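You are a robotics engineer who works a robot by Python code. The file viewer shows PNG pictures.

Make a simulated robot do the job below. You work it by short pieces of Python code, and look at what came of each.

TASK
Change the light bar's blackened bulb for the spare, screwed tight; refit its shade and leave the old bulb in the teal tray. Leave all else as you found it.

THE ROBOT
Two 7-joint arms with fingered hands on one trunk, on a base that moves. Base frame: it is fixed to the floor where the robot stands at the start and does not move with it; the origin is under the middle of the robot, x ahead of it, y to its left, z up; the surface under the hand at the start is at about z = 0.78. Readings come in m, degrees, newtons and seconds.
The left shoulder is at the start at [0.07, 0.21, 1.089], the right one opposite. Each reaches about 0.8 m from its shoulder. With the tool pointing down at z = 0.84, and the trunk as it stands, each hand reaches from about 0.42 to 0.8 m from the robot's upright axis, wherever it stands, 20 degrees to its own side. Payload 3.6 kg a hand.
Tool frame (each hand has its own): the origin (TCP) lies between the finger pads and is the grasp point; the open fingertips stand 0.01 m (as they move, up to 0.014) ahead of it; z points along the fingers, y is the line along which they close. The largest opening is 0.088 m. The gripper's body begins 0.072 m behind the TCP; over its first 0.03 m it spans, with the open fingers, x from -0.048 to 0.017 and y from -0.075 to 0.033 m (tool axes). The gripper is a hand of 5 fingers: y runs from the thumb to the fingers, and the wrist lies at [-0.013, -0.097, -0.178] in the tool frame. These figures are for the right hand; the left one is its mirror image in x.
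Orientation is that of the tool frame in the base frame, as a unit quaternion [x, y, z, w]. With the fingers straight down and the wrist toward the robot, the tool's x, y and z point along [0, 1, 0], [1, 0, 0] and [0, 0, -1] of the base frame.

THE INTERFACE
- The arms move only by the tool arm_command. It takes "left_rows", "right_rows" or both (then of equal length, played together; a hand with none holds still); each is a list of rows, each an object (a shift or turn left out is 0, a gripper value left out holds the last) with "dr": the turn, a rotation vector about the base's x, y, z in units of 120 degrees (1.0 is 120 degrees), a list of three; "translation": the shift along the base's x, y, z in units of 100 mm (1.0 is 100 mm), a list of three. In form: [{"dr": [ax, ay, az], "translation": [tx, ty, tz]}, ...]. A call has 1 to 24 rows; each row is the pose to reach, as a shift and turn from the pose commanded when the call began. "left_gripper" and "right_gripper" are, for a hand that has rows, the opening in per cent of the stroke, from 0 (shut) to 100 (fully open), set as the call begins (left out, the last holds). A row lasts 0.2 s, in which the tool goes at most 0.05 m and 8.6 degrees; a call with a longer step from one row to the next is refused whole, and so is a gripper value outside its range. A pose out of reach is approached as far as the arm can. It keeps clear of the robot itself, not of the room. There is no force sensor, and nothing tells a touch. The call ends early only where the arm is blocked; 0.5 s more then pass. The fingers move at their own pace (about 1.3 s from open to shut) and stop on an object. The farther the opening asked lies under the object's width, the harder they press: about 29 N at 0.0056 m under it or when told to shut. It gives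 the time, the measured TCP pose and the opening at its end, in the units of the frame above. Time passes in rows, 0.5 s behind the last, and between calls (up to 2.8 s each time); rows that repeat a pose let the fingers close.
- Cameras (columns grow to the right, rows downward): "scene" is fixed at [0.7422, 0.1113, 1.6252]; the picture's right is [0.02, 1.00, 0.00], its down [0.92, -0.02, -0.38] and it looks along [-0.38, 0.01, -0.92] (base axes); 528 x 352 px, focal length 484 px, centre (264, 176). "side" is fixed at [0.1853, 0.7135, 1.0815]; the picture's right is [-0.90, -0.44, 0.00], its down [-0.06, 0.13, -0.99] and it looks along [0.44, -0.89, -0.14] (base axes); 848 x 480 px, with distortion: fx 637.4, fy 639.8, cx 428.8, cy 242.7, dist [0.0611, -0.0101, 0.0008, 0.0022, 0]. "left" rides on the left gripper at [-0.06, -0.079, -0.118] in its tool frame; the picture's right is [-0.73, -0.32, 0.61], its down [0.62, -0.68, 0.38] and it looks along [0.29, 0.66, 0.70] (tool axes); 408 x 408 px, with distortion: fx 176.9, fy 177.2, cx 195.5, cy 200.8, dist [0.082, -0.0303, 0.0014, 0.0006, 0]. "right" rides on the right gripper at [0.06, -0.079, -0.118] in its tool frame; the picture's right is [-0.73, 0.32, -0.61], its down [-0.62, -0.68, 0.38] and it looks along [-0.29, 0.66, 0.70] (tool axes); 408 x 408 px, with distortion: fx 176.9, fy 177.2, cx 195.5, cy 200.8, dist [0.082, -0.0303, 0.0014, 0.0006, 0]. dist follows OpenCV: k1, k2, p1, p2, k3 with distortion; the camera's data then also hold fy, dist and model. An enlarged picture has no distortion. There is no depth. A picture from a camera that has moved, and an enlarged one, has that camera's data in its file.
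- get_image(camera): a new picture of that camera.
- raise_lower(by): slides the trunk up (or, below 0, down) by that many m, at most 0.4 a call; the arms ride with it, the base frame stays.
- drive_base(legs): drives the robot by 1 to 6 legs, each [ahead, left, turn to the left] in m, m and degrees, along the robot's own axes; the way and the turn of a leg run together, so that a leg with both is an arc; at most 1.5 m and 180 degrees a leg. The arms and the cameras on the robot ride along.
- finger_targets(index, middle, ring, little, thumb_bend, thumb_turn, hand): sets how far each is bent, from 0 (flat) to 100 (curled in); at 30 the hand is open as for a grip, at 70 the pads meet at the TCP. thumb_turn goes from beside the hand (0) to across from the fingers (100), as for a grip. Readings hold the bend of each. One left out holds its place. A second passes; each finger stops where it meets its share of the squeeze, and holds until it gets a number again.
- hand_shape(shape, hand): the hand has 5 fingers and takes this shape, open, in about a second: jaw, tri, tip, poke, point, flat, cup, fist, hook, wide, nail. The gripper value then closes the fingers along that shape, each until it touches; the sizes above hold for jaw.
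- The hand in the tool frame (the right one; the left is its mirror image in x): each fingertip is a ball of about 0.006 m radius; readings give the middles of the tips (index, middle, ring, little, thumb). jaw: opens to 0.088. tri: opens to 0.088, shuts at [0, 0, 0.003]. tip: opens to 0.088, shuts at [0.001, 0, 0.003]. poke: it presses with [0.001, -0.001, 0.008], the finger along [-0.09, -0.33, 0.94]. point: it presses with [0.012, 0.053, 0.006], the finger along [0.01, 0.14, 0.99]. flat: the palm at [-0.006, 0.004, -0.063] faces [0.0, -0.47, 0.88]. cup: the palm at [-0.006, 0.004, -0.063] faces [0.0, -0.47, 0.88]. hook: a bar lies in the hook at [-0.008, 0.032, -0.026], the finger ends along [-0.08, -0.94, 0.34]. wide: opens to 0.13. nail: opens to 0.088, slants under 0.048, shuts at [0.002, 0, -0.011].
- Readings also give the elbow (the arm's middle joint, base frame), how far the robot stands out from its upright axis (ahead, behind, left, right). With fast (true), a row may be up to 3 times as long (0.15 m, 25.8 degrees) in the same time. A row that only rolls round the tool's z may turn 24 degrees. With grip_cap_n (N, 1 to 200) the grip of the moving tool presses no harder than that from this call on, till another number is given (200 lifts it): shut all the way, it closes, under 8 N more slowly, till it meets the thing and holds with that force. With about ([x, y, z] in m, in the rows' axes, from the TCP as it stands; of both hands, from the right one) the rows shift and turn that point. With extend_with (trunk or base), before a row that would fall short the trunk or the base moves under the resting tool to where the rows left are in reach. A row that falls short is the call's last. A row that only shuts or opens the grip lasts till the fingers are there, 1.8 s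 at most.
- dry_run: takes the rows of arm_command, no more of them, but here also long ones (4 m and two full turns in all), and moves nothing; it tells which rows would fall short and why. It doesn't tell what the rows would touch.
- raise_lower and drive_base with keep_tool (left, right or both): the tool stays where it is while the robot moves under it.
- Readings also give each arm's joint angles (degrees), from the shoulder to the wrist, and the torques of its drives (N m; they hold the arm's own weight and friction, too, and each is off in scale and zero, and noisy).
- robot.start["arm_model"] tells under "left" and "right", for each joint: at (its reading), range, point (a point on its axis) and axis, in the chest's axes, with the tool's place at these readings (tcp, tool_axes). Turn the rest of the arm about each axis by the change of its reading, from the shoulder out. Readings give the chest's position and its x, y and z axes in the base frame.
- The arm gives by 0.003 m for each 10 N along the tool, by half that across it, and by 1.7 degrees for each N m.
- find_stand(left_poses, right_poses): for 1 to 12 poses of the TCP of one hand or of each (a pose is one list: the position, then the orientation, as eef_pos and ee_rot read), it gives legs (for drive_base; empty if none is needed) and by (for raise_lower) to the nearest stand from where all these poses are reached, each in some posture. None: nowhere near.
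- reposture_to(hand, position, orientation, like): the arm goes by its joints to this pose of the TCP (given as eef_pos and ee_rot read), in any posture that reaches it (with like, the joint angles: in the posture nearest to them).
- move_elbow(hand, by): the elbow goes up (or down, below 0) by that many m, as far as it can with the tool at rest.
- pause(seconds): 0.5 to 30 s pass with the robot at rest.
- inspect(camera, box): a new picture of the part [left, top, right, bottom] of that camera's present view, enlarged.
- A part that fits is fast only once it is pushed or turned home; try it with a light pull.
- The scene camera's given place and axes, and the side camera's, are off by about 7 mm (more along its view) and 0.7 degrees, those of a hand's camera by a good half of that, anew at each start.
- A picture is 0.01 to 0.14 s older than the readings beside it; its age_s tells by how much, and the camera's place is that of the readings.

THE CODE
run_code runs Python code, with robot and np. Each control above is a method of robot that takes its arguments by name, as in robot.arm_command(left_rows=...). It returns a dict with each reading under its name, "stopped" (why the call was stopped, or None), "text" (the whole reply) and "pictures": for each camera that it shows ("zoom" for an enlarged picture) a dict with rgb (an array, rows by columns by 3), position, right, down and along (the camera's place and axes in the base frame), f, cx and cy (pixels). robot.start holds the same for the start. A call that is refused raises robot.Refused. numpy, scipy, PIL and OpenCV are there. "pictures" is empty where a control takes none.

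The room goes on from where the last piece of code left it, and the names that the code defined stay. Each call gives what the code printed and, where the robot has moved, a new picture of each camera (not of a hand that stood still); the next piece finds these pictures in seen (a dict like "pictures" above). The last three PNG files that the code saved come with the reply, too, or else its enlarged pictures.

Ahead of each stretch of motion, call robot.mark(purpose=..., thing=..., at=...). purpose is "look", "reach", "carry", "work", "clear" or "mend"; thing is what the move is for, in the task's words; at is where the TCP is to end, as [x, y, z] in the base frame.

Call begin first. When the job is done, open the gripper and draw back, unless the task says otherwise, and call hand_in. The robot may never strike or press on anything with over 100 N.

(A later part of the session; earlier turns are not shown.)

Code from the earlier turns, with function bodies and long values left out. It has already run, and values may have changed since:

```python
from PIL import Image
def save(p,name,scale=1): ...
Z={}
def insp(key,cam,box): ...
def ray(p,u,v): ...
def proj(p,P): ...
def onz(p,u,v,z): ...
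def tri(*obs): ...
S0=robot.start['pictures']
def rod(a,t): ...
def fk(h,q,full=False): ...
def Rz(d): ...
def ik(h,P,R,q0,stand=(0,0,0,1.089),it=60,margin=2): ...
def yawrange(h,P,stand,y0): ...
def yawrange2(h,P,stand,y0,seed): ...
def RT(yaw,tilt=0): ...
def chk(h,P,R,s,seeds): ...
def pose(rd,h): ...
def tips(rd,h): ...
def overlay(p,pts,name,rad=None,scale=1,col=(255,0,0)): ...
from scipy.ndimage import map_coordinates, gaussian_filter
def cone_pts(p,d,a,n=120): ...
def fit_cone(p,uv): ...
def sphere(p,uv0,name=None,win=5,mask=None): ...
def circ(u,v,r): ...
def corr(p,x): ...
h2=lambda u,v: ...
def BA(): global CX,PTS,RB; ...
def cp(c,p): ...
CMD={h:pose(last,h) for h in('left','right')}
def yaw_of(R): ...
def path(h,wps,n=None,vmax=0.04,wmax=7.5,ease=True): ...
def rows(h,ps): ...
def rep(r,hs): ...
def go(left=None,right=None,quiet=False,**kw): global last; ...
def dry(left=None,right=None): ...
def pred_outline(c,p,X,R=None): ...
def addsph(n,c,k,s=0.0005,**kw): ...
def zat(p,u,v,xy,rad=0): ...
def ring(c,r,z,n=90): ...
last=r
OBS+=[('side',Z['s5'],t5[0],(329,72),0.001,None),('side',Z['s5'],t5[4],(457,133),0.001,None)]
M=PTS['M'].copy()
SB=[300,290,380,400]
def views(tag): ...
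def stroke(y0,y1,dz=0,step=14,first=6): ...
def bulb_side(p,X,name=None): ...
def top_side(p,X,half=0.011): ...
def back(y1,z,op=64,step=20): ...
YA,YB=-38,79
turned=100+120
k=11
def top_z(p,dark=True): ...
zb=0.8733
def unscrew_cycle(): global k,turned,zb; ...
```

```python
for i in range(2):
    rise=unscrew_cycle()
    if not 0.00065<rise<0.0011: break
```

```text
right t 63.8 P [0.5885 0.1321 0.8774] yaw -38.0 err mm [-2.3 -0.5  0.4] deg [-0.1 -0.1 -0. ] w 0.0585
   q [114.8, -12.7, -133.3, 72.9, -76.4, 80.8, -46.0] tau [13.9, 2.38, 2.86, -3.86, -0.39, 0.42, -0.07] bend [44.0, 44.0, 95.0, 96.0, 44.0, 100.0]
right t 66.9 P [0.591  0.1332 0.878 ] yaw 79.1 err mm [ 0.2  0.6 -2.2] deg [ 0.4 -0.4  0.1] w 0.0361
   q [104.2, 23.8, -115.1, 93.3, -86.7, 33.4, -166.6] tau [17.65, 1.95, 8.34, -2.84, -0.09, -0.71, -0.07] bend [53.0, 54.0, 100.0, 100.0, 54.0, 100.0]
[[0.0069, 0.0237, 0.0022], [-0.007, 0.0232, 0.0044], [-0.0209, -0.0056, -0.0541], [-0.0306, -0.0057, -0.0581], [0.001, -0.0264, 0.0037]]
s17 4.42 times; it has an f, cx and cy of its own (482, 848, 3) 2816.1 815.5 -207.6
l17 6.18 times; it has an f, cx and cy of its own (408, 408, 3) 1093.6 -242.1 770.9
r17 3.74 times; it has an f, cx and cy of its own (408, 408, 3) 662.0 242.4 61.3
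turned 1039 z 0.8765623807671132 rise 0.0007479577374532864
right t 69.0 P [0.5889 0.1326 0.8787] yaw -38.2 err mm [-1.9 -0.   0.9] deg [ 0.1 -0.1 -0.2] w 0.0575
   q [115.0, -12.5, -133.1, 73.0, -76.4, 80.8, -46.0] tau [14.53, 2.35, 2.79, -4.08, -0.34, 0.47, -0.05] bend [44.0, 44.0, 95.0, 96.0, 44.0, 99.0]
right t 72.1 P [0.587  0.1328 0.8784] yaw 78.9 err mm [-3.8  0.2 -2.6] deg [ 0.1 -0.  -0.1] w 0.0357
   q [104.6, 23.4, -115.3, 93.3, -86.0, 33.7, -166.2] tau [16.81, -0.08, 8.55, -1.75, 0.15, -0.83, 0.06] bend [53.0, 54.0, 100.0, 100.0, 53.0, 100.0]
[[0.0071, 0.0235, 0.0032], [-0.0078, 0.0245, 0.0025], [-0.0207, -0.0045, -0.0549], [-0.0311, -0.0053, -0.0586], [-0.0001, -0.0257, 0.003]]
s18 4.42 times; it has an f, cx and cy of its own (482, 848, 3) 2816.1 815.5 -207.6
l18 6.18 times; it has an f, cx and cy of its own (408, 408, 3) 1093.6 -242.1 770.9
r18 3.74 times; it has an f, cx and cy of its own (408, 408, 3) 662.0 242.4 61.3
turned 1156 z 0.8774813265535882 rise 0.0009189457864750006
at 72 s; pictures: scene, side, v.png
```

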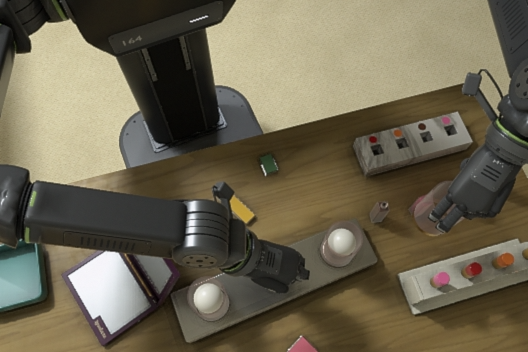

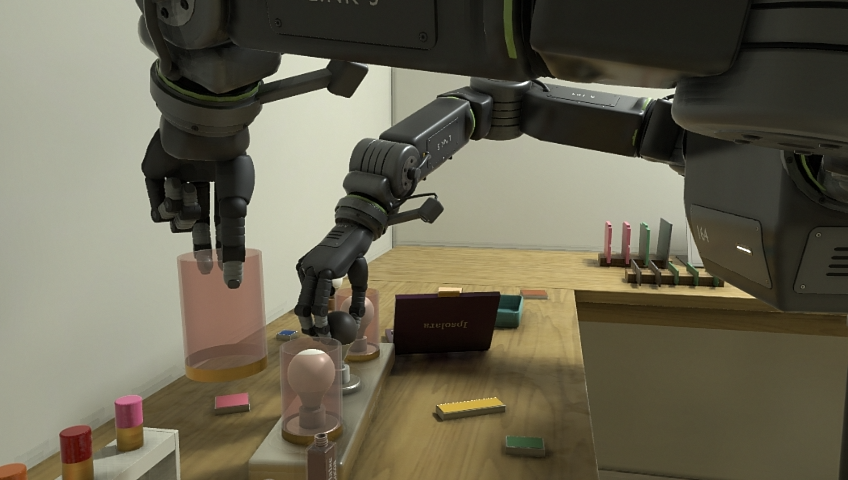

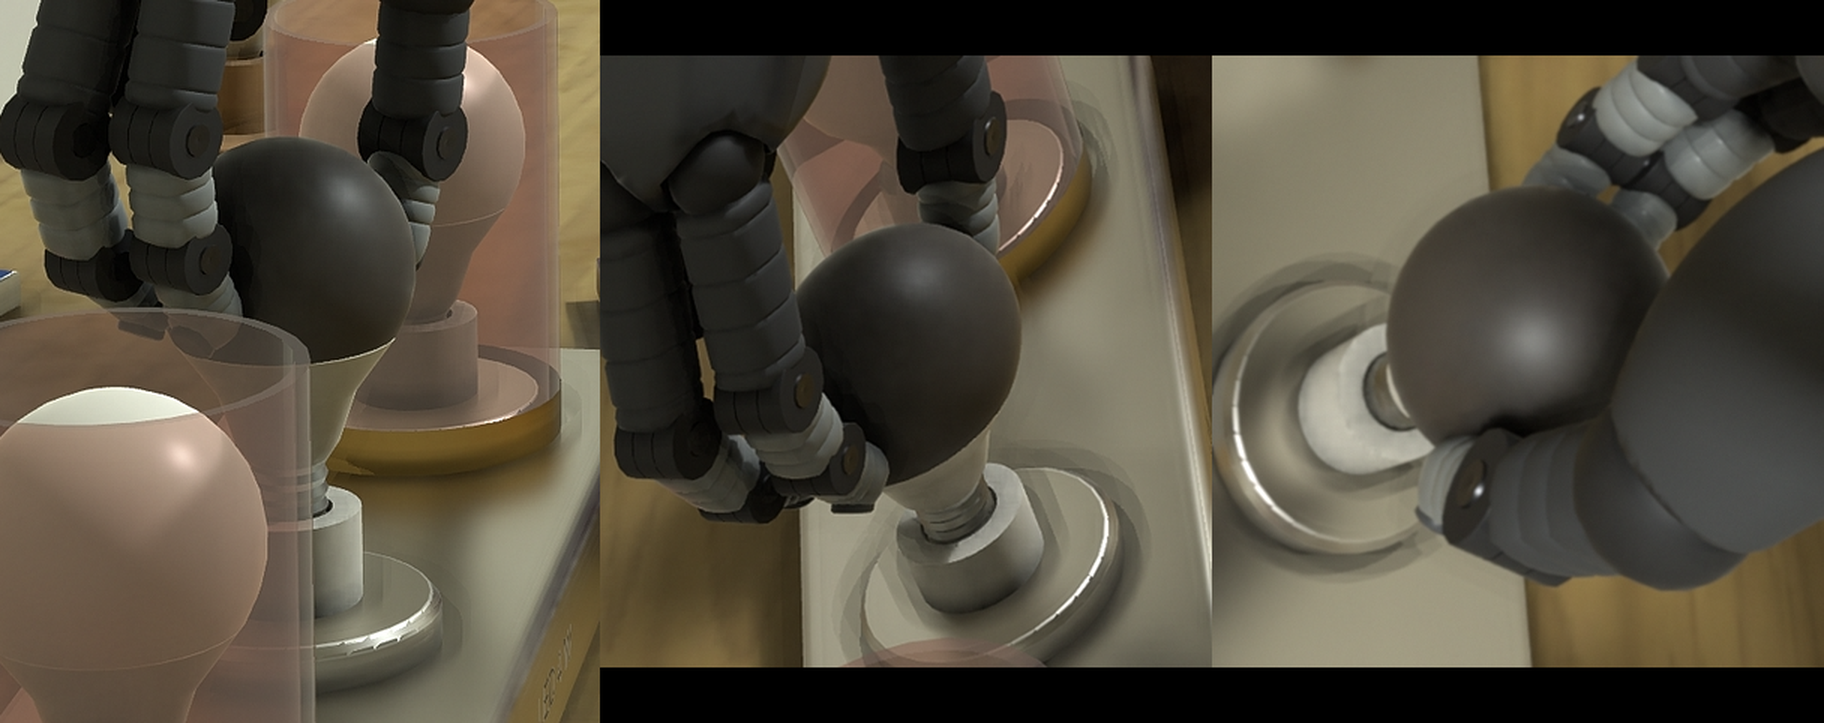

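```python
for i in range(2):
    rise=unscrew_cycle()
    if not 0.00065<rise<0.0011: break
```

```text
right t 74.2 P [0.5897 0.1335 0.8795] yaw -37.9 err mm [-1.1  0.9  0.8] deg [-0.1 -0.4  0.1] w 0.0573
   q [115.5, -12.7, -133.2, 72.9, -76.1, 80.8, -46.4] tau [14.05, 2.55, 2.88, -4.11, -0.34, 0.46, -0.06] bend [44.0, 44.0, 95.0, 97.0, 44.0, 99.0]
right t 77.3 P [0.5881 0.1327 0.8833] yaw 78.7 err mm [-2.7  0.1  1.4] deg [-0.  -0.1 -0.3] w 0.035
   q [104.9, 23.6, -114.9, 93.4, -85.7, 34.3, -166.3] tau [14.04, 0.65, 6.03, -2.12, 0.02, -0.19, -0.05] bend [54.0, 54.0, 100.0, 100.0, 53.0, 100.0]
[[0.0083, 0.0243, 0.0044], [-0.0073, 0.0237, 0.0034], [-0.0209, -0.0047, -0.0535], [-0.0298, -0.0048, -0.0584], [-0.0006, -0.0261, 0.0026]]
s19 4.42 times; it has an f, cx and cy of its own (482, 848, 3) 2816.1 815.5 -207.6
l19 6.18 times; it has an f, cx and cy of its own (408, 408, 3) 1093.6 -242.1 770.9
r19 3.74 times; it has an f, cx and cy of its own (408, 408, 3) 662.0 242.4 61.3
turned 1273 z 0.8819586022841903 rise 0.004477275730602082
at 77 s; pictures: scene, right, side, v.png
```

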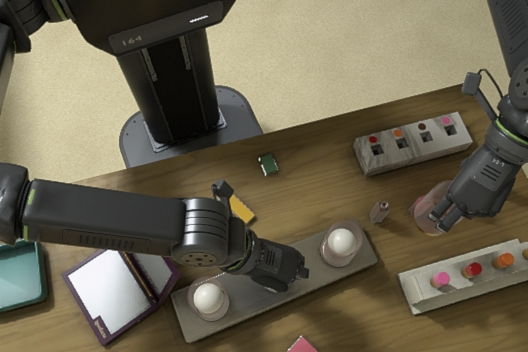

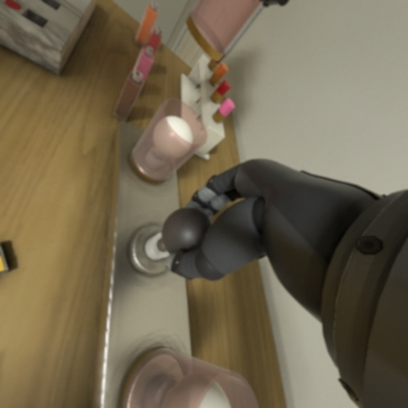

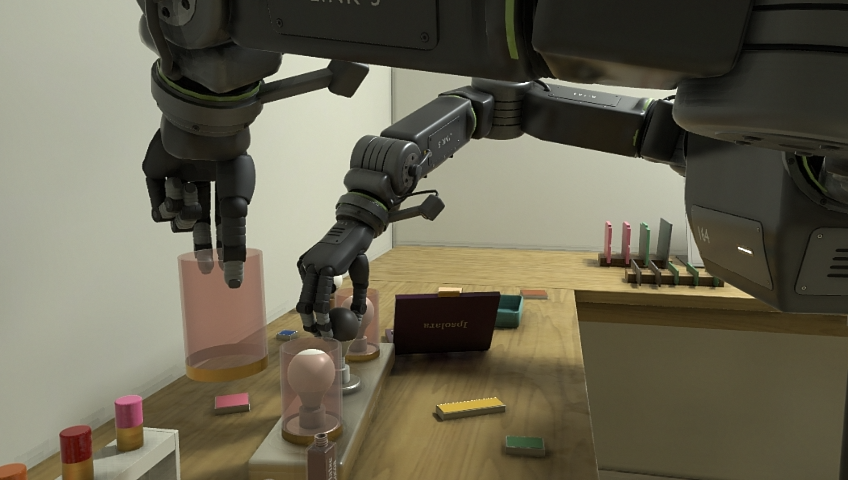

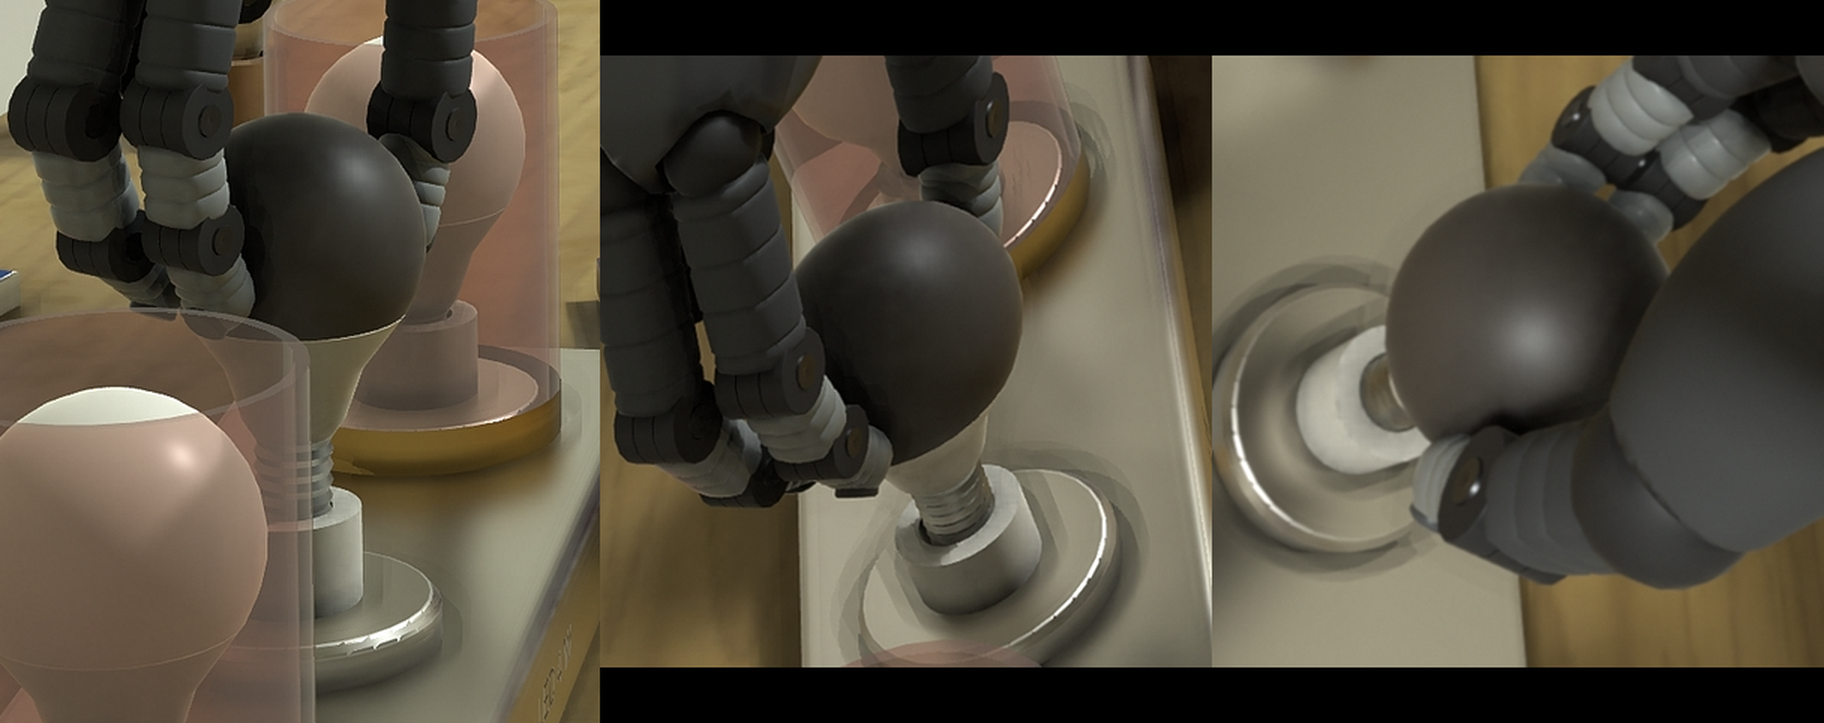

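```python
FREE=dict(cmd=(CMD['right'][0].copy(),CMD['right'][1].copy()),rd=last)
sc,sd,rr=cp('scene',S0['scene']),cp('side',Z['s_tray']),cp('right',Z['r_tray'])
c1=tri((sc,37,239),(sd,546,257),(rr,101,283)); c2=tri((sd,576,144),(rr,239,304)); print(c1,c2)
zt=(c1[0][2]+c2[0][2])/2
print(onz(rr,236,141,zt),onz(sc,45,298,zt))
print('tray foot z',zat(sd,525,366,c1[0]+[0.004,-0.003,0]))
q=cp('side',Z['s_bar']); print('green foot',tri((cp('scene',S0['scene']),268,163),(cp('side',S0['side']),524,441)))
T=(c1[0]+onz(rr,236,141,zt))/2; T2=(c2[0]+onz(sc,45,298,zt))/2; print(T,T2)
T=(T+T2)/2
C0=CMD['right'][0].copy()
up=[(C0+[0,0,z],RT(79)) for z in(0.005,0.016)]
keep=CMD['right']; CMD['right']=up[-1]
PRE=np.array([T[0],T[1]+0.004,0.885])
rest=path('right',[(C0+[0,0,0.05],RT(76)),([0.59,0.085,0.975],RT(65)),([0.585,-0.14,0.975],RT(25,12)),([T[0],T[1]+0.03,0.93],RT(5,24)),(PRE,RT(2,28))],vmax=0.042)
CMD['right']=keep
pr=up+rest; print(len(pr))
d=dry(right=pr+[(np.array([T[0],T[1]+0.02,0.83]),RT(2,28)),(np.array([T[0],T[1],0.808]),RT(2,28))])
```

```text
(array([ 0.5159, -0.2876,  0.8095]), [0.0036, 0.0008, 0.0033]) (array([ 0.5472, -0.4047,  0.811 ]), [0.0002, 0.0002])
[ 0.6493 -0.3782  0.8102] [ 0.6206 -0.2539  0.8102]
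tray foot z 0.7815710764654514
green foot (array([0.3695, 0.1235, 0.7907]), [0.0011, 0.0011])
[ 0.5826 -0.3329  0.8099] [ 0.5839 -0.3293  0.8106]
17
every row is in reach
right fingertips at the last pose, as now bent (base frame): [[0.605, -0.322, 0.808], [0.604, -0.335, 0.802], [0.578, -0.375, 0.846], [0.578, -0.386, 0.846], [0.555, -0.331, 0.805]]
at 77 s; pictures: scene, side
```

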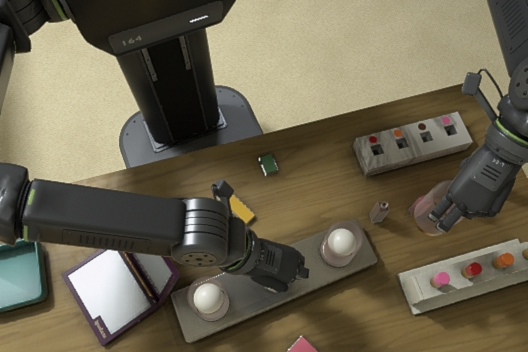

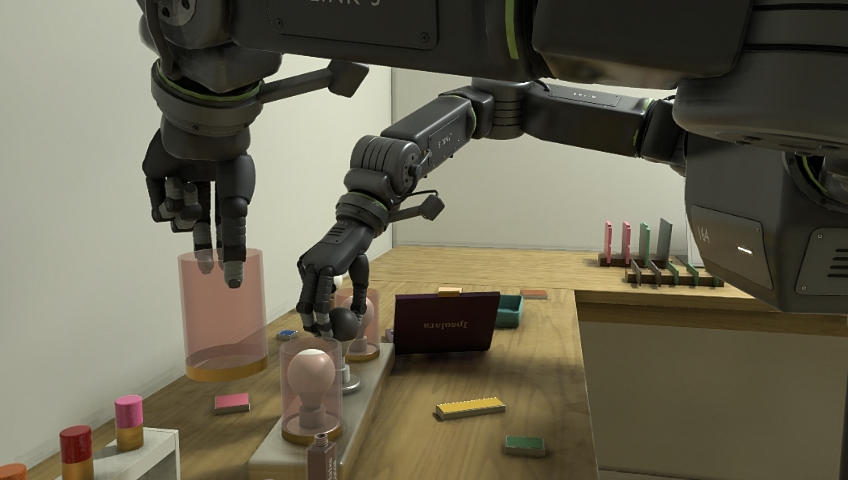

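```python
robot.mark(purpose='carry',thing="the old bulb to the teal tray",at=[T[0],T[1],0.808])
r=go(right=pr); RD20=r
print(r['right_fingertips'])
p=insp('r20','right',[90,150,290,350]); save(p,'a.png',2)
p=insp('s20','side',[420,215,560,345]); overlay(cp('side',p),tips(r,'right'),'b.png',0.006)
p=insp('l20','left',[236,72,304,140]); save(p,'c.png',2)
p=insp('s20k','side',SB)
```

```text
right t 81.9 P [ 0.5825 -0.327   0.8836] yaw 1.6 err mm [-0.8  0.1 -1.4] deg [-0.3  0.1 -0.4] w 0.0354
   q [125.4, 124.6, -121.7, 129.9, -104.1, 56.2, -141.1] tau [1.58, -6.24, 5.21, 1.27, -0.08, -0.54, -0.01] bend [54.0, 54.0, 100.0, 100.0, 53.0, 100.0]
[[0.0078, 0.0234, 0.0038], [-0.0073, 0.0237, 0.0034], [-0.0204, -0.0037, -0.0551], [-0.0309, -0.0048, -0.0588], [-0.0001, -0.026, 0.0017]]
r20 2.09 times; it has an f, cx and cy of its own (408, 408, 3) 370.2 215.0 107.3
s20 3.73 times; it has an f, cx and cy of its own (482, 848, 3) 2374.7 197.0 102.7
l20 6.18 times; it has an f, cx and cy of its own (408, 408, 3) 1093.6 -242.1 770.9
s20k 4.42 times; it has an f, cx and cy of its own (482, 848, 3) 2816.1 815.5 -207.6
at 82 s; pictures: scene, right, side, a.png, b.png, c.png
```

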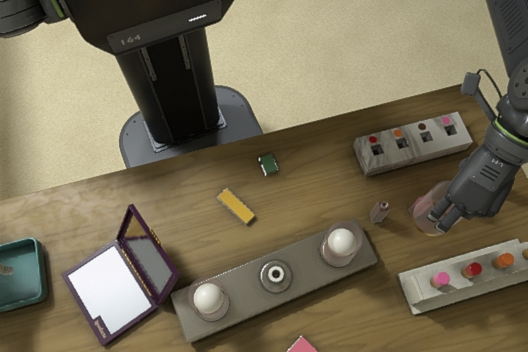

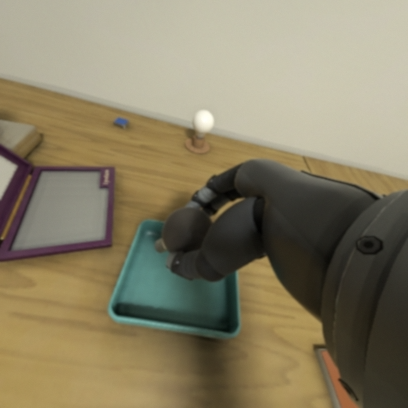

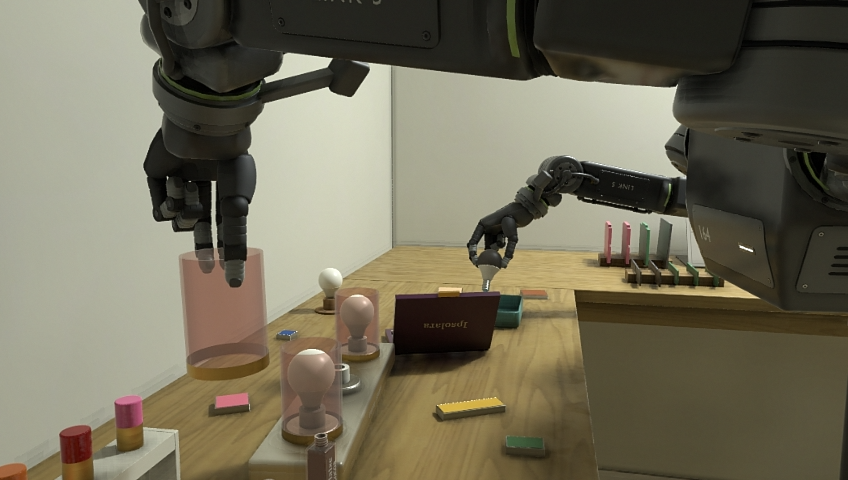

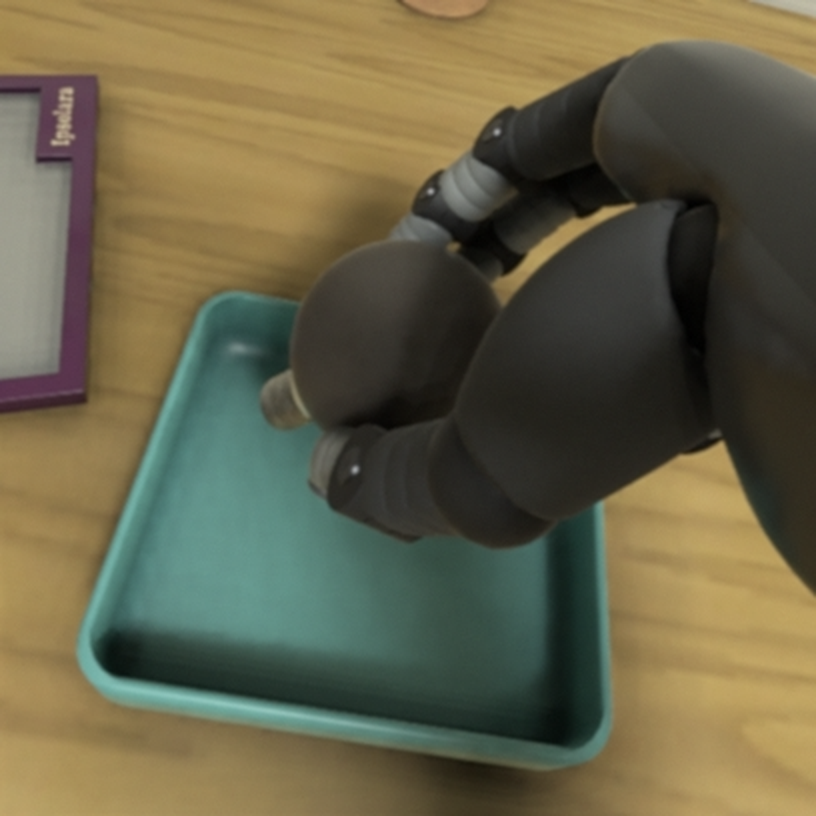

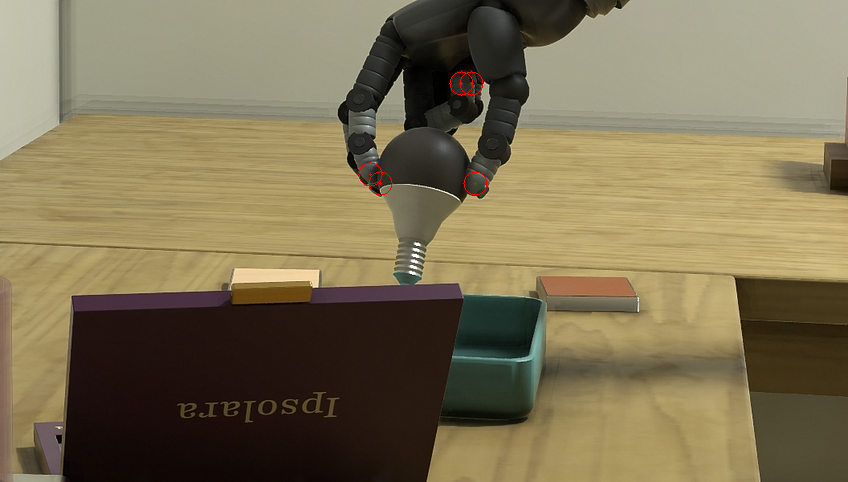

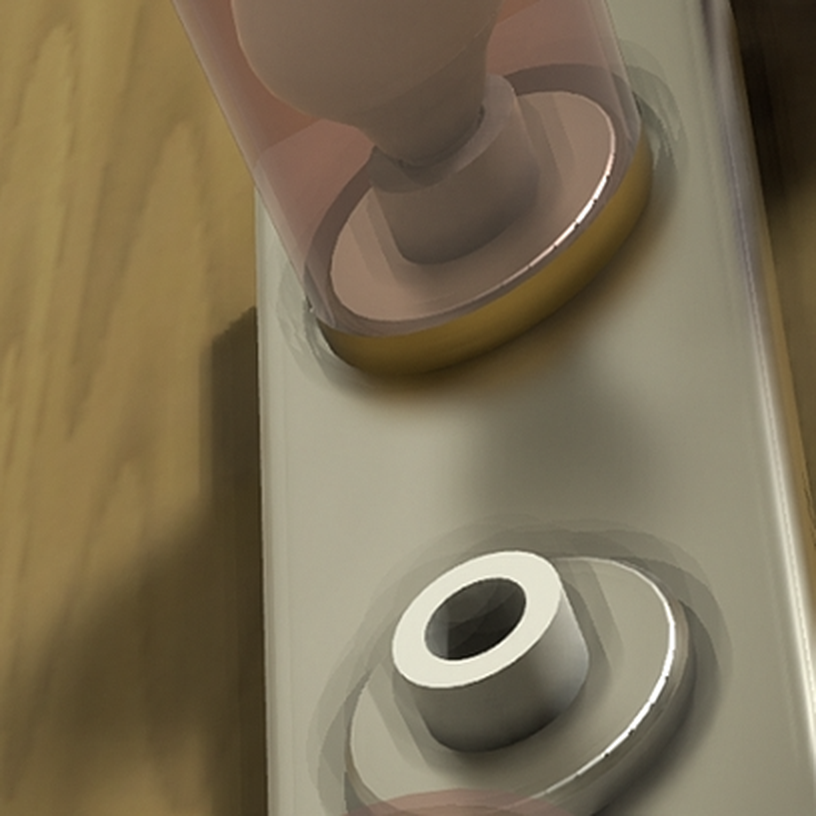

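```python
insp('r20s','right',[167,96,235,164]); addsph('S','right','r20s',name='a.png',win=12,mask=lambda u,v:v<180)
insp('s20b','side',[455,240,525,300]); 
t20=tips(RD20,'right'); OBS.append(('side',Z['s20'],t20[4],(478,184),0.0012,None))
BA()
q=cp('right',Z['r20'])
print([onz(q,*h2(*uv),0.810) for uv in[(92,680),(596,750),(218,300)]])
print(T)
insp('sc20','scene',[235,243,323,302]); insp('sc20t','scene',[0,230,88,320])
P,R=pose(RD20,'right')
overlay(cp('side',Z['s20b']),[P+R@[0,0,z] for z in(0.0015,0.035,0.04,0.045,0.05,0.055,0.06)],'b.png')
Image.fromarray(np.hstack([Z['sc20']['rgb'],Z['sc20t']['rgb']])).save('c.png')
```

```text
r20s 6.04 times; it has an f, cx and cy of its own (408, 408, 3) 1067.6 171.1 623.1
sphere [214.9 155.4] dist for R=22.5: 0.4173 inl 70 / 71
s20b 8.06 times; it has an f, cx and cy of its own (482, 848, 3) 5139.5 -68.3 22.0
cost 24.515957152659574 n 186 max 3.258581078431275 R 0.022297902776265463
scene [-0.0025  0.0003 -0.0121] [ 0.2118  0.0346 -0.365 ]
side [ 0.0007  0.0011 -0.0011] [-0.1152 -0.2138 -0.1722]
left [0.0006 0.0072 0.0009] [-0.2494  0.142   0.2207]
right [ 0.0023  0.002  -0.0003] [ 0.1785 -0.1675 -0.3294]
M [0.5893 0.1327 0.8694] [0.0005 0.0005 0.0006]
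L [0.5458 0.2396 0.8696] [0.0005 0.0005 0.0006]
R [0.6325 0.0256 0.8696] [0.0007 0.0007 0.0006]
S [ 0.8681 -0.2484  0.8393] [0.0011 0.0011 0.0009]
dp [0.2922 0.4685 0.8149] [0.0014 0.0015 0.0031]
do [0.3189 0.3715 0.8149] [0.0011 0.001  0.0031]
bc [0.3389 0.5112 0.8164] [0.0012 0.0018 0.0033]
bt [0.4771 0.3189 0.855 ] [0.0007 0.0007 0.0009]
[array([ 0.5155, -0.2918,  0.81  ]), array([ 0.5481, -0.4058,  0.81  ]), array([ 0.6147, -0.2629,  0.81  ])]
[ 0.5833 -0.3311  0.8102]
sc20 5.97 times; it has an f, cx and cy of its own (352, 528, 3) 2884.9 174.5 -399.7
sc20t 3.91 times; it has an f, cx and cy of its own (352, 528, 3) 1891.2 1032.5 -211.2
at 82 s; pictures: a.png, b.png, c.png
```

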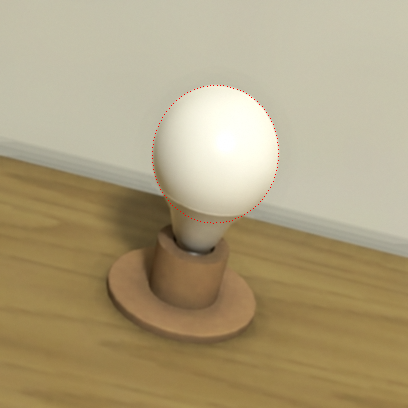

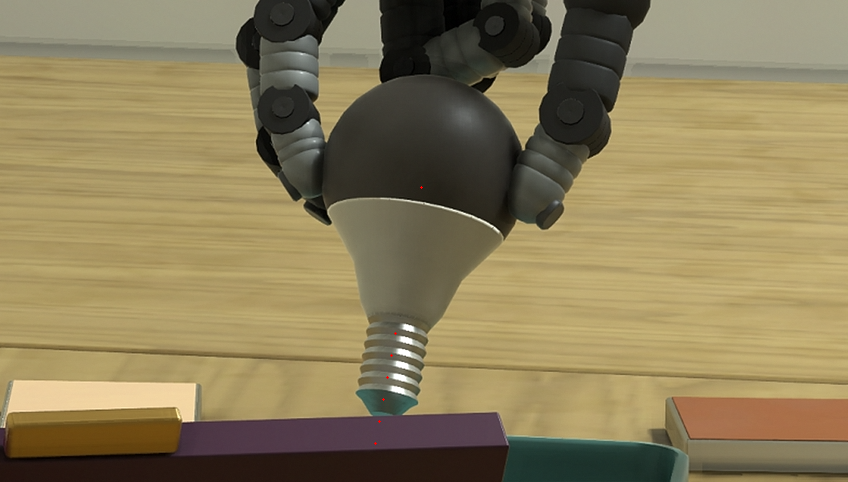

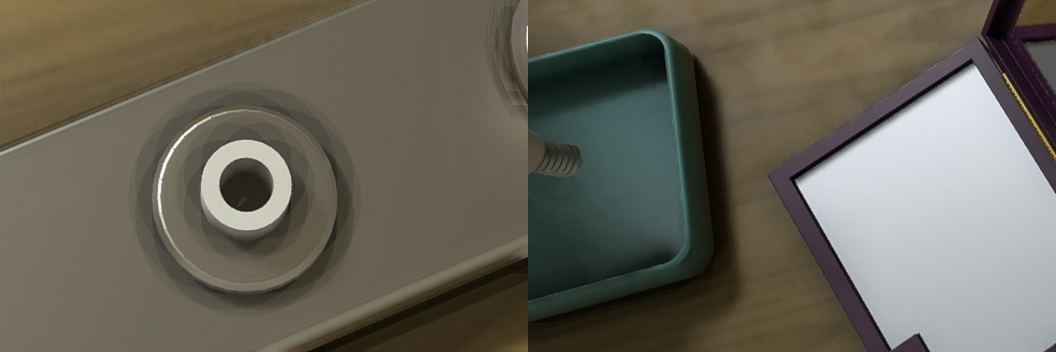

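```python
u_=np.array([0.968,0.25,0]); v_=np.array([-0.25,0.968,0])
zf=0.7845; Lb=0.055
TIP=np.r_[T[:2],zf]-0.003*u_+0.040*v_
def arc(th): return TIP-v_*Lb*np.sin(np.radians(th))+np.array([0,0,Lb*np.cos(np.radians(th))+0.002])-np.array([-0.001,0,0])
RTR=RT(10,28)
pr=path('right',[(arc(28)+[0,0,0.004],RTR)],n=3)+[(arc(t),RTR) for t in(30,36,42,48)]
print([p[0] for p in pr])
r=go(right=pr,grip_cap_n=3)
print(r['right_fingertips'])
p=insp('r21','right',[90,150,290,350]); save(p,'a.png',2)
p=insp('sc21t','scene',[0,230,88,320])
p=insp('s21','side',[440,260,540,340])
```

```text
[array([ 0.5814, -0.3241,  0.8697]), array([ 0.5796, -0.3211,  0.8544]), array([ 0.5778, -0.3181,  0.8391]), array([ 0.5782, -0.3198,  0.8341]), array([ 0.5794, -0.3244,  0.831 ]), array([ 0.5806, -0.3288,  0.8274]), array([ 0.5816, -0.3327,  0.8233])]
right t 83.9 P [ 0.5799 -0.333   0.8222] yaw 9.8 err mm [-1.7 -0.3 -1.1] deg [-0.3  0.2 -0.2] w 0.0374
   q [114.3, 119.8, -127.2, 121.9, -94.9, 39.7, -157.9] tau [1.02, -3.97, 5.29, 0.91, 0.09, -0.5, -0.08] bend [54.0, 54.0, 99.0, 100.0, 52.0, 100.0]
[[0.0071, 0.024, 0.0033], [-0.0077, 0.0236, 0.0026], [-0.021, -0.0046, -0.0521], [-0.0304, -0.006, -0.0569], [0.0012, -0.0266, 0.0035]]
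r21 2.09 times; it has an f, cx and cy of its own (408, 408, 3) 370.2 215.0 107.3
sc21t 3.91 times; it has an f, cx and cy of its own (352, 528, 3) 1891.2 1032.5 -211.2
s21 6.06 times; it has an f, cx and cy of its own (482, 848, 3) 3861.1 54.3 -104.3
at 84 s; pictures: scene, right, side, a.png
```

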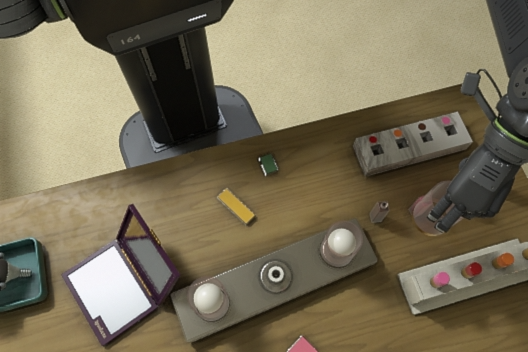

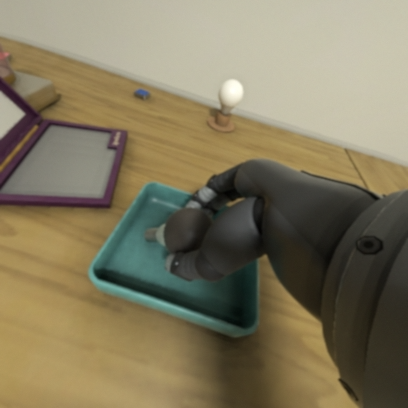

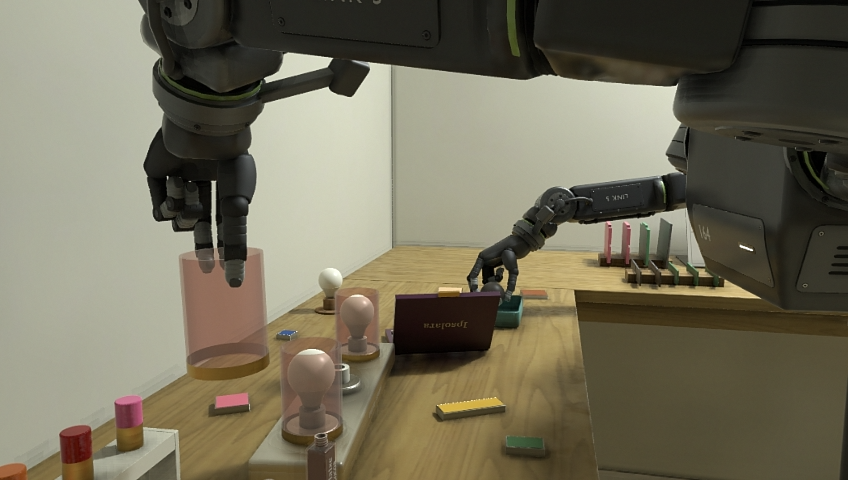

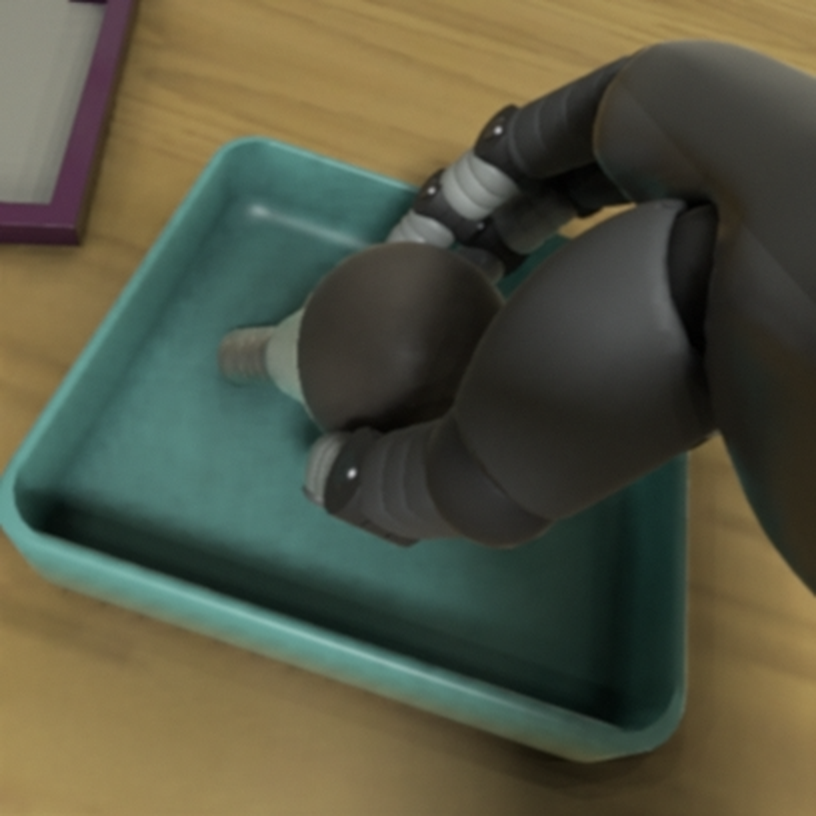

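```python
r=go(right=[(arc(t),RTR) for t in(55,61,65.5)])
print(r['right_fingertips'])
robot.mark(purpose='clear',thing="the old bulb",at=(CMD['right'][0]+[0,0,0.08]).tolist())
r=go(right=[CMD['right']],right_gripper=60)
p=insp('r22','right',[90,150,290,350]); save(p,'a.png',2)
p=insp('sc22t','scene',[0,230,88,320])
S=PTS['S'].copy()
```

```text
right t 84.9 P [ 0.5797 -0.3413  0.8092] yaw 9.8 err mm [-4.2  0.3 -0.1] deg [-0.3  0.2 -0.2] w 0.0373
   q [112.9, 118.9, -128.9, 119.3, -92.7, 36.5, -161.4] tau [1.28, -4.63, 5.61, 1.01, 0.07, -0.46, -0.1] bend [54.0, 54.0, 99.0, 100.0, 52.0, 100.0]
[[0.0068, 0.0226, 0.0024], [-0.0069, 0.0225, 0.0034], [-0.021, -0.0046, -0.0521], [-0.0304, -0.006, -0.0569], [0.0012, -0.0266, 0.0035]]
right t 86.6 P [ 0.5798 -0.3412  0.8093] yaw 9.8 err mm [-4.1  0.4 -0. ] deg [-0.3  0.2 -0.2] w 0.0528
   q [112.8, 118.9, -128.8, 119.3, -92.8, 36.4, -161.3] tau [1.52, -4.13, 5.61, 1.12, 0.08, -0.47, -0.05] bend [46.0, 46.0, 96.0, 97.0, 45.0, 100.0]
r22 2.09 times; it has an f, cx and cy of its own (408, 408, 3) 370.2 215.0 107.3
sc22t 3.91 times; it has an f, cx and cy of its own (352, 528, 3) 1891.2 1032.5 -211.2
at 87 s; pictures: scene, right, side, a.png
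```

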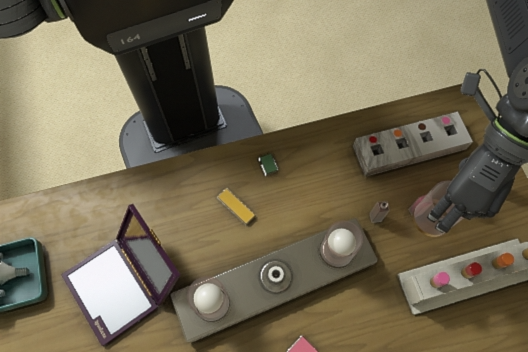

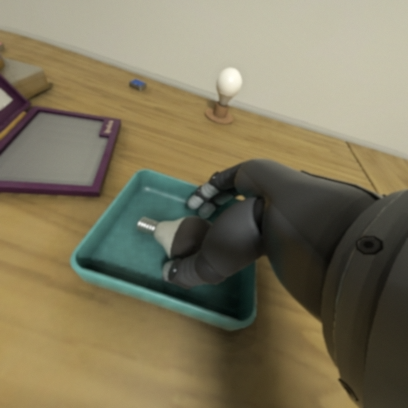

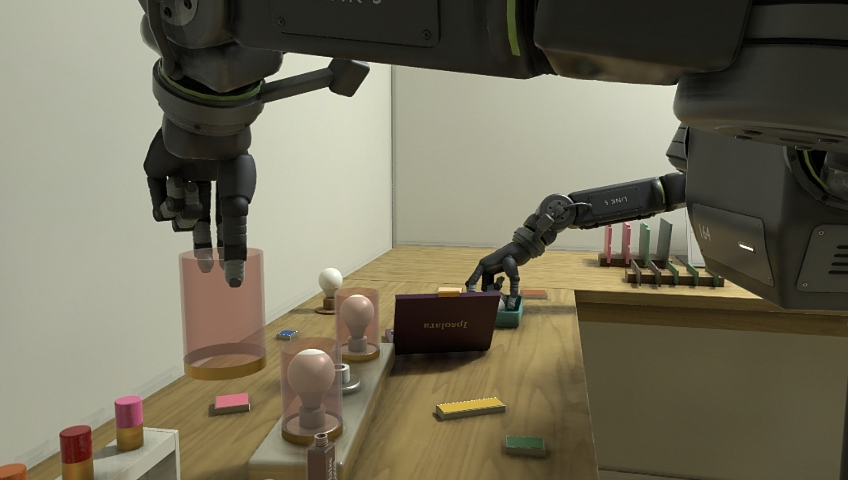

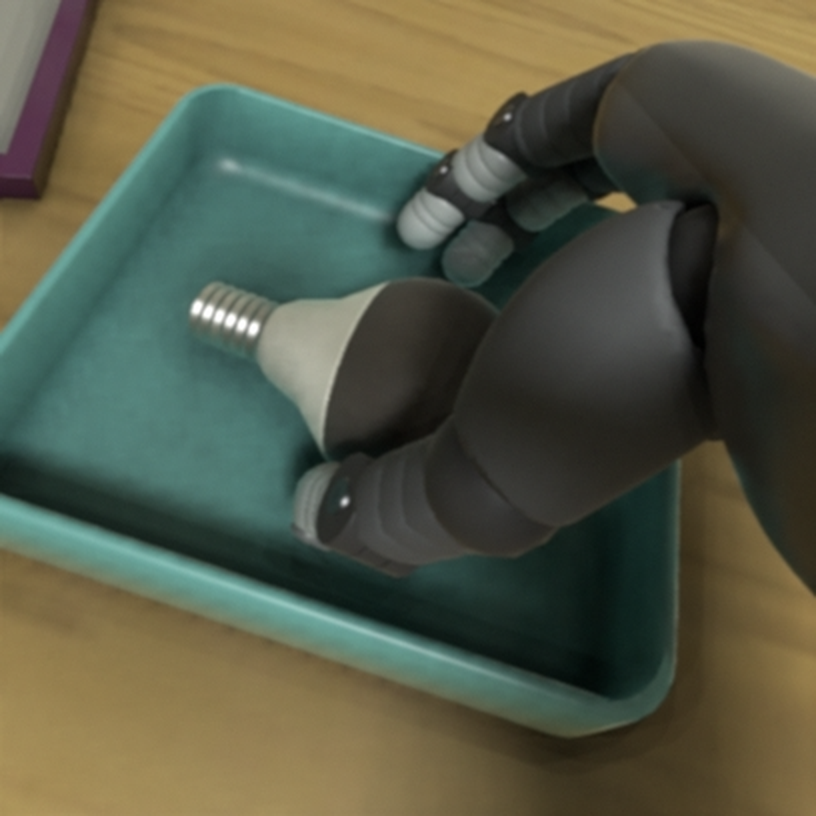

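```python
q=cp('right',seen['right'])
W=[onz(q,*uv,0.7815) for uv in[(20,38),(150,77),(300,127)]]; print(W,[float((w-S)@u_) for w in W])
C0=CMD['right'][0].copy()
up=[(C0+[0,0,z],RTR) for z in(0.008,0.028)]
keep=CMD['right']; CMD['right']=up[-1]
YS=-10
rest=path('right',[(C0+[0.012,0.003,0.062],RT(8,24)),([0.74,-0.285,0.905],RT(-3,8)),(np.r_[S[:2]+[0.0015,0],0.886],RT(YS))],vmax=0.042)
CMD['right']=keep
pr=up+rest; print(len(pr))
d=dry(right=pr+[(np.r_[S[:2]+[0.0015,0],0.84],RT(YS)),(np.r_[S[:2]+[0.0015,0],0.9],RT(YS))])
p=insp('sh22','side',[165,235,285,390])
Image.fromarray(np.hstack([Z['sh8']['rgb'][:,230:620],p['rgb'][:,230:620]])).resize((1170,723)).save('a.png')
print(last['left_fingertips'])
```

```text
[array([0.7953, 0.2234, 0.7815]), array([ 0.8958, -0.0515,  0.7815]), array([ 0.9821, -0.4047,  0.7815])] [0.04747269457759938, 0.07603565160422228, 0.07131666833076464]
12
every row is in reach
right fingertips at the last pose, as now bent (base frame): [[0.9, -0.247, 0.897], [0.897, -0.261, 0.896], [0.859, -0.268, 0.947], [0.856, -0.278, 0.953], [0.835, -0.243, 0.897]]
sh22 3.14 times; it has an f, cx and cy of its own (482, 848, 3) 1999.3 1059.1 24.2
[[-0.0073, 0.0277, 0.0027], [0.0088, 0.0277, 0.0031], [0.0203, -0.0041, -0.0555], [0.0305, -0.0049, -0.0598], [0.0005, -0.0356, 0.0021]]
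at 87 s; pictures: scene, side, a.png
```

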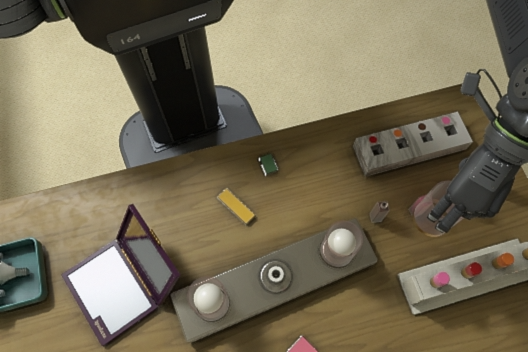

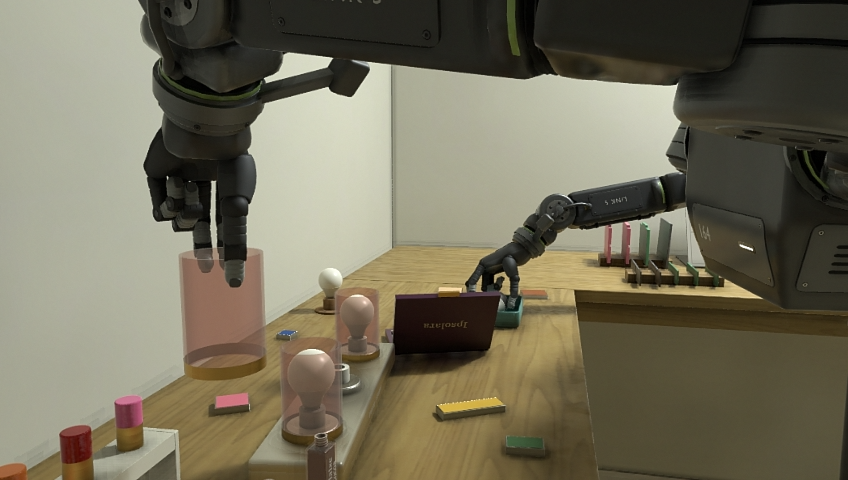

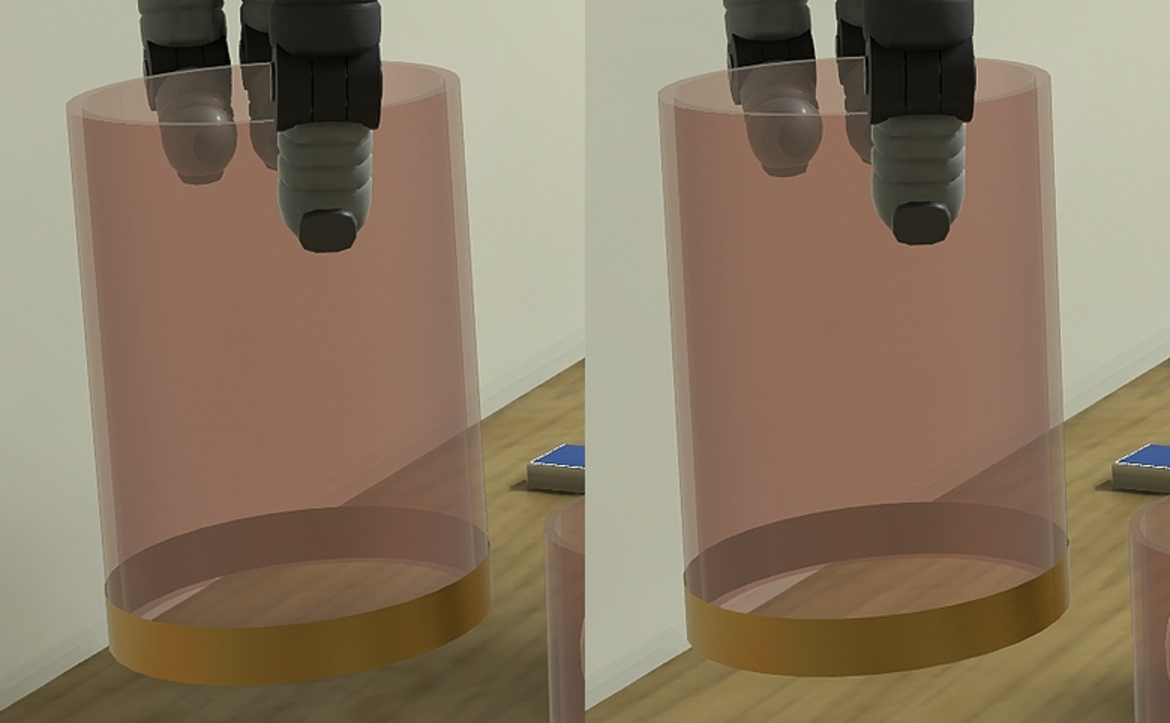

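```python
robot.mark(purpose='reach',thing="the spare bulb",at=[S[0],S[1],0.841])
r=go(right=pr); RD23=r
p=insp('r23','right',[100,170,240,310]); addsph('S','right','r23',name='a.png',win=10)
p=insp('s23','side',[290,225,390,325]); overlay(cp('side',p),tips(r,'right'),'b.png',0.006)
p=insp('sc23t','scene',[0,230,88,320]); save(p,'c.png')
```

```text
right t 89.8 P [ 0.8669 -0.2465  0.8874] yaw -9.8 err mm [-2.7  1.9  1.4] deg [ 0.  -0.   0.2] w 0.0528
   q [100.5, 50.7, -113.9, 65.8, -108.5, 54.4, -122.4] tau [13.73, -1.96, 4.98, -1.86, -0.42, -0.27, 0.01] bend [46.0, 46.0, 95.0, 96.0, 45.0, 100.0]
r23 2.96 times; it has an f, cx and cy of its own (408, 408, 3) 524.3 277.1 92.4
sphere [182.6 222.2] dist for R=22.5: 0.1946 inl 108 / 110
s23 4.84 times; it has an f, cx and cy of its own (482, 848, 3) 3087.0 853.4 85.2
sc23t 3.91 times; it has an f, cx and cy of its own (352, 528, 3) 1891.2 1032.5 -211.2
at 90 s; pictures: scene, right, side, a.png, b.png, c.png
```

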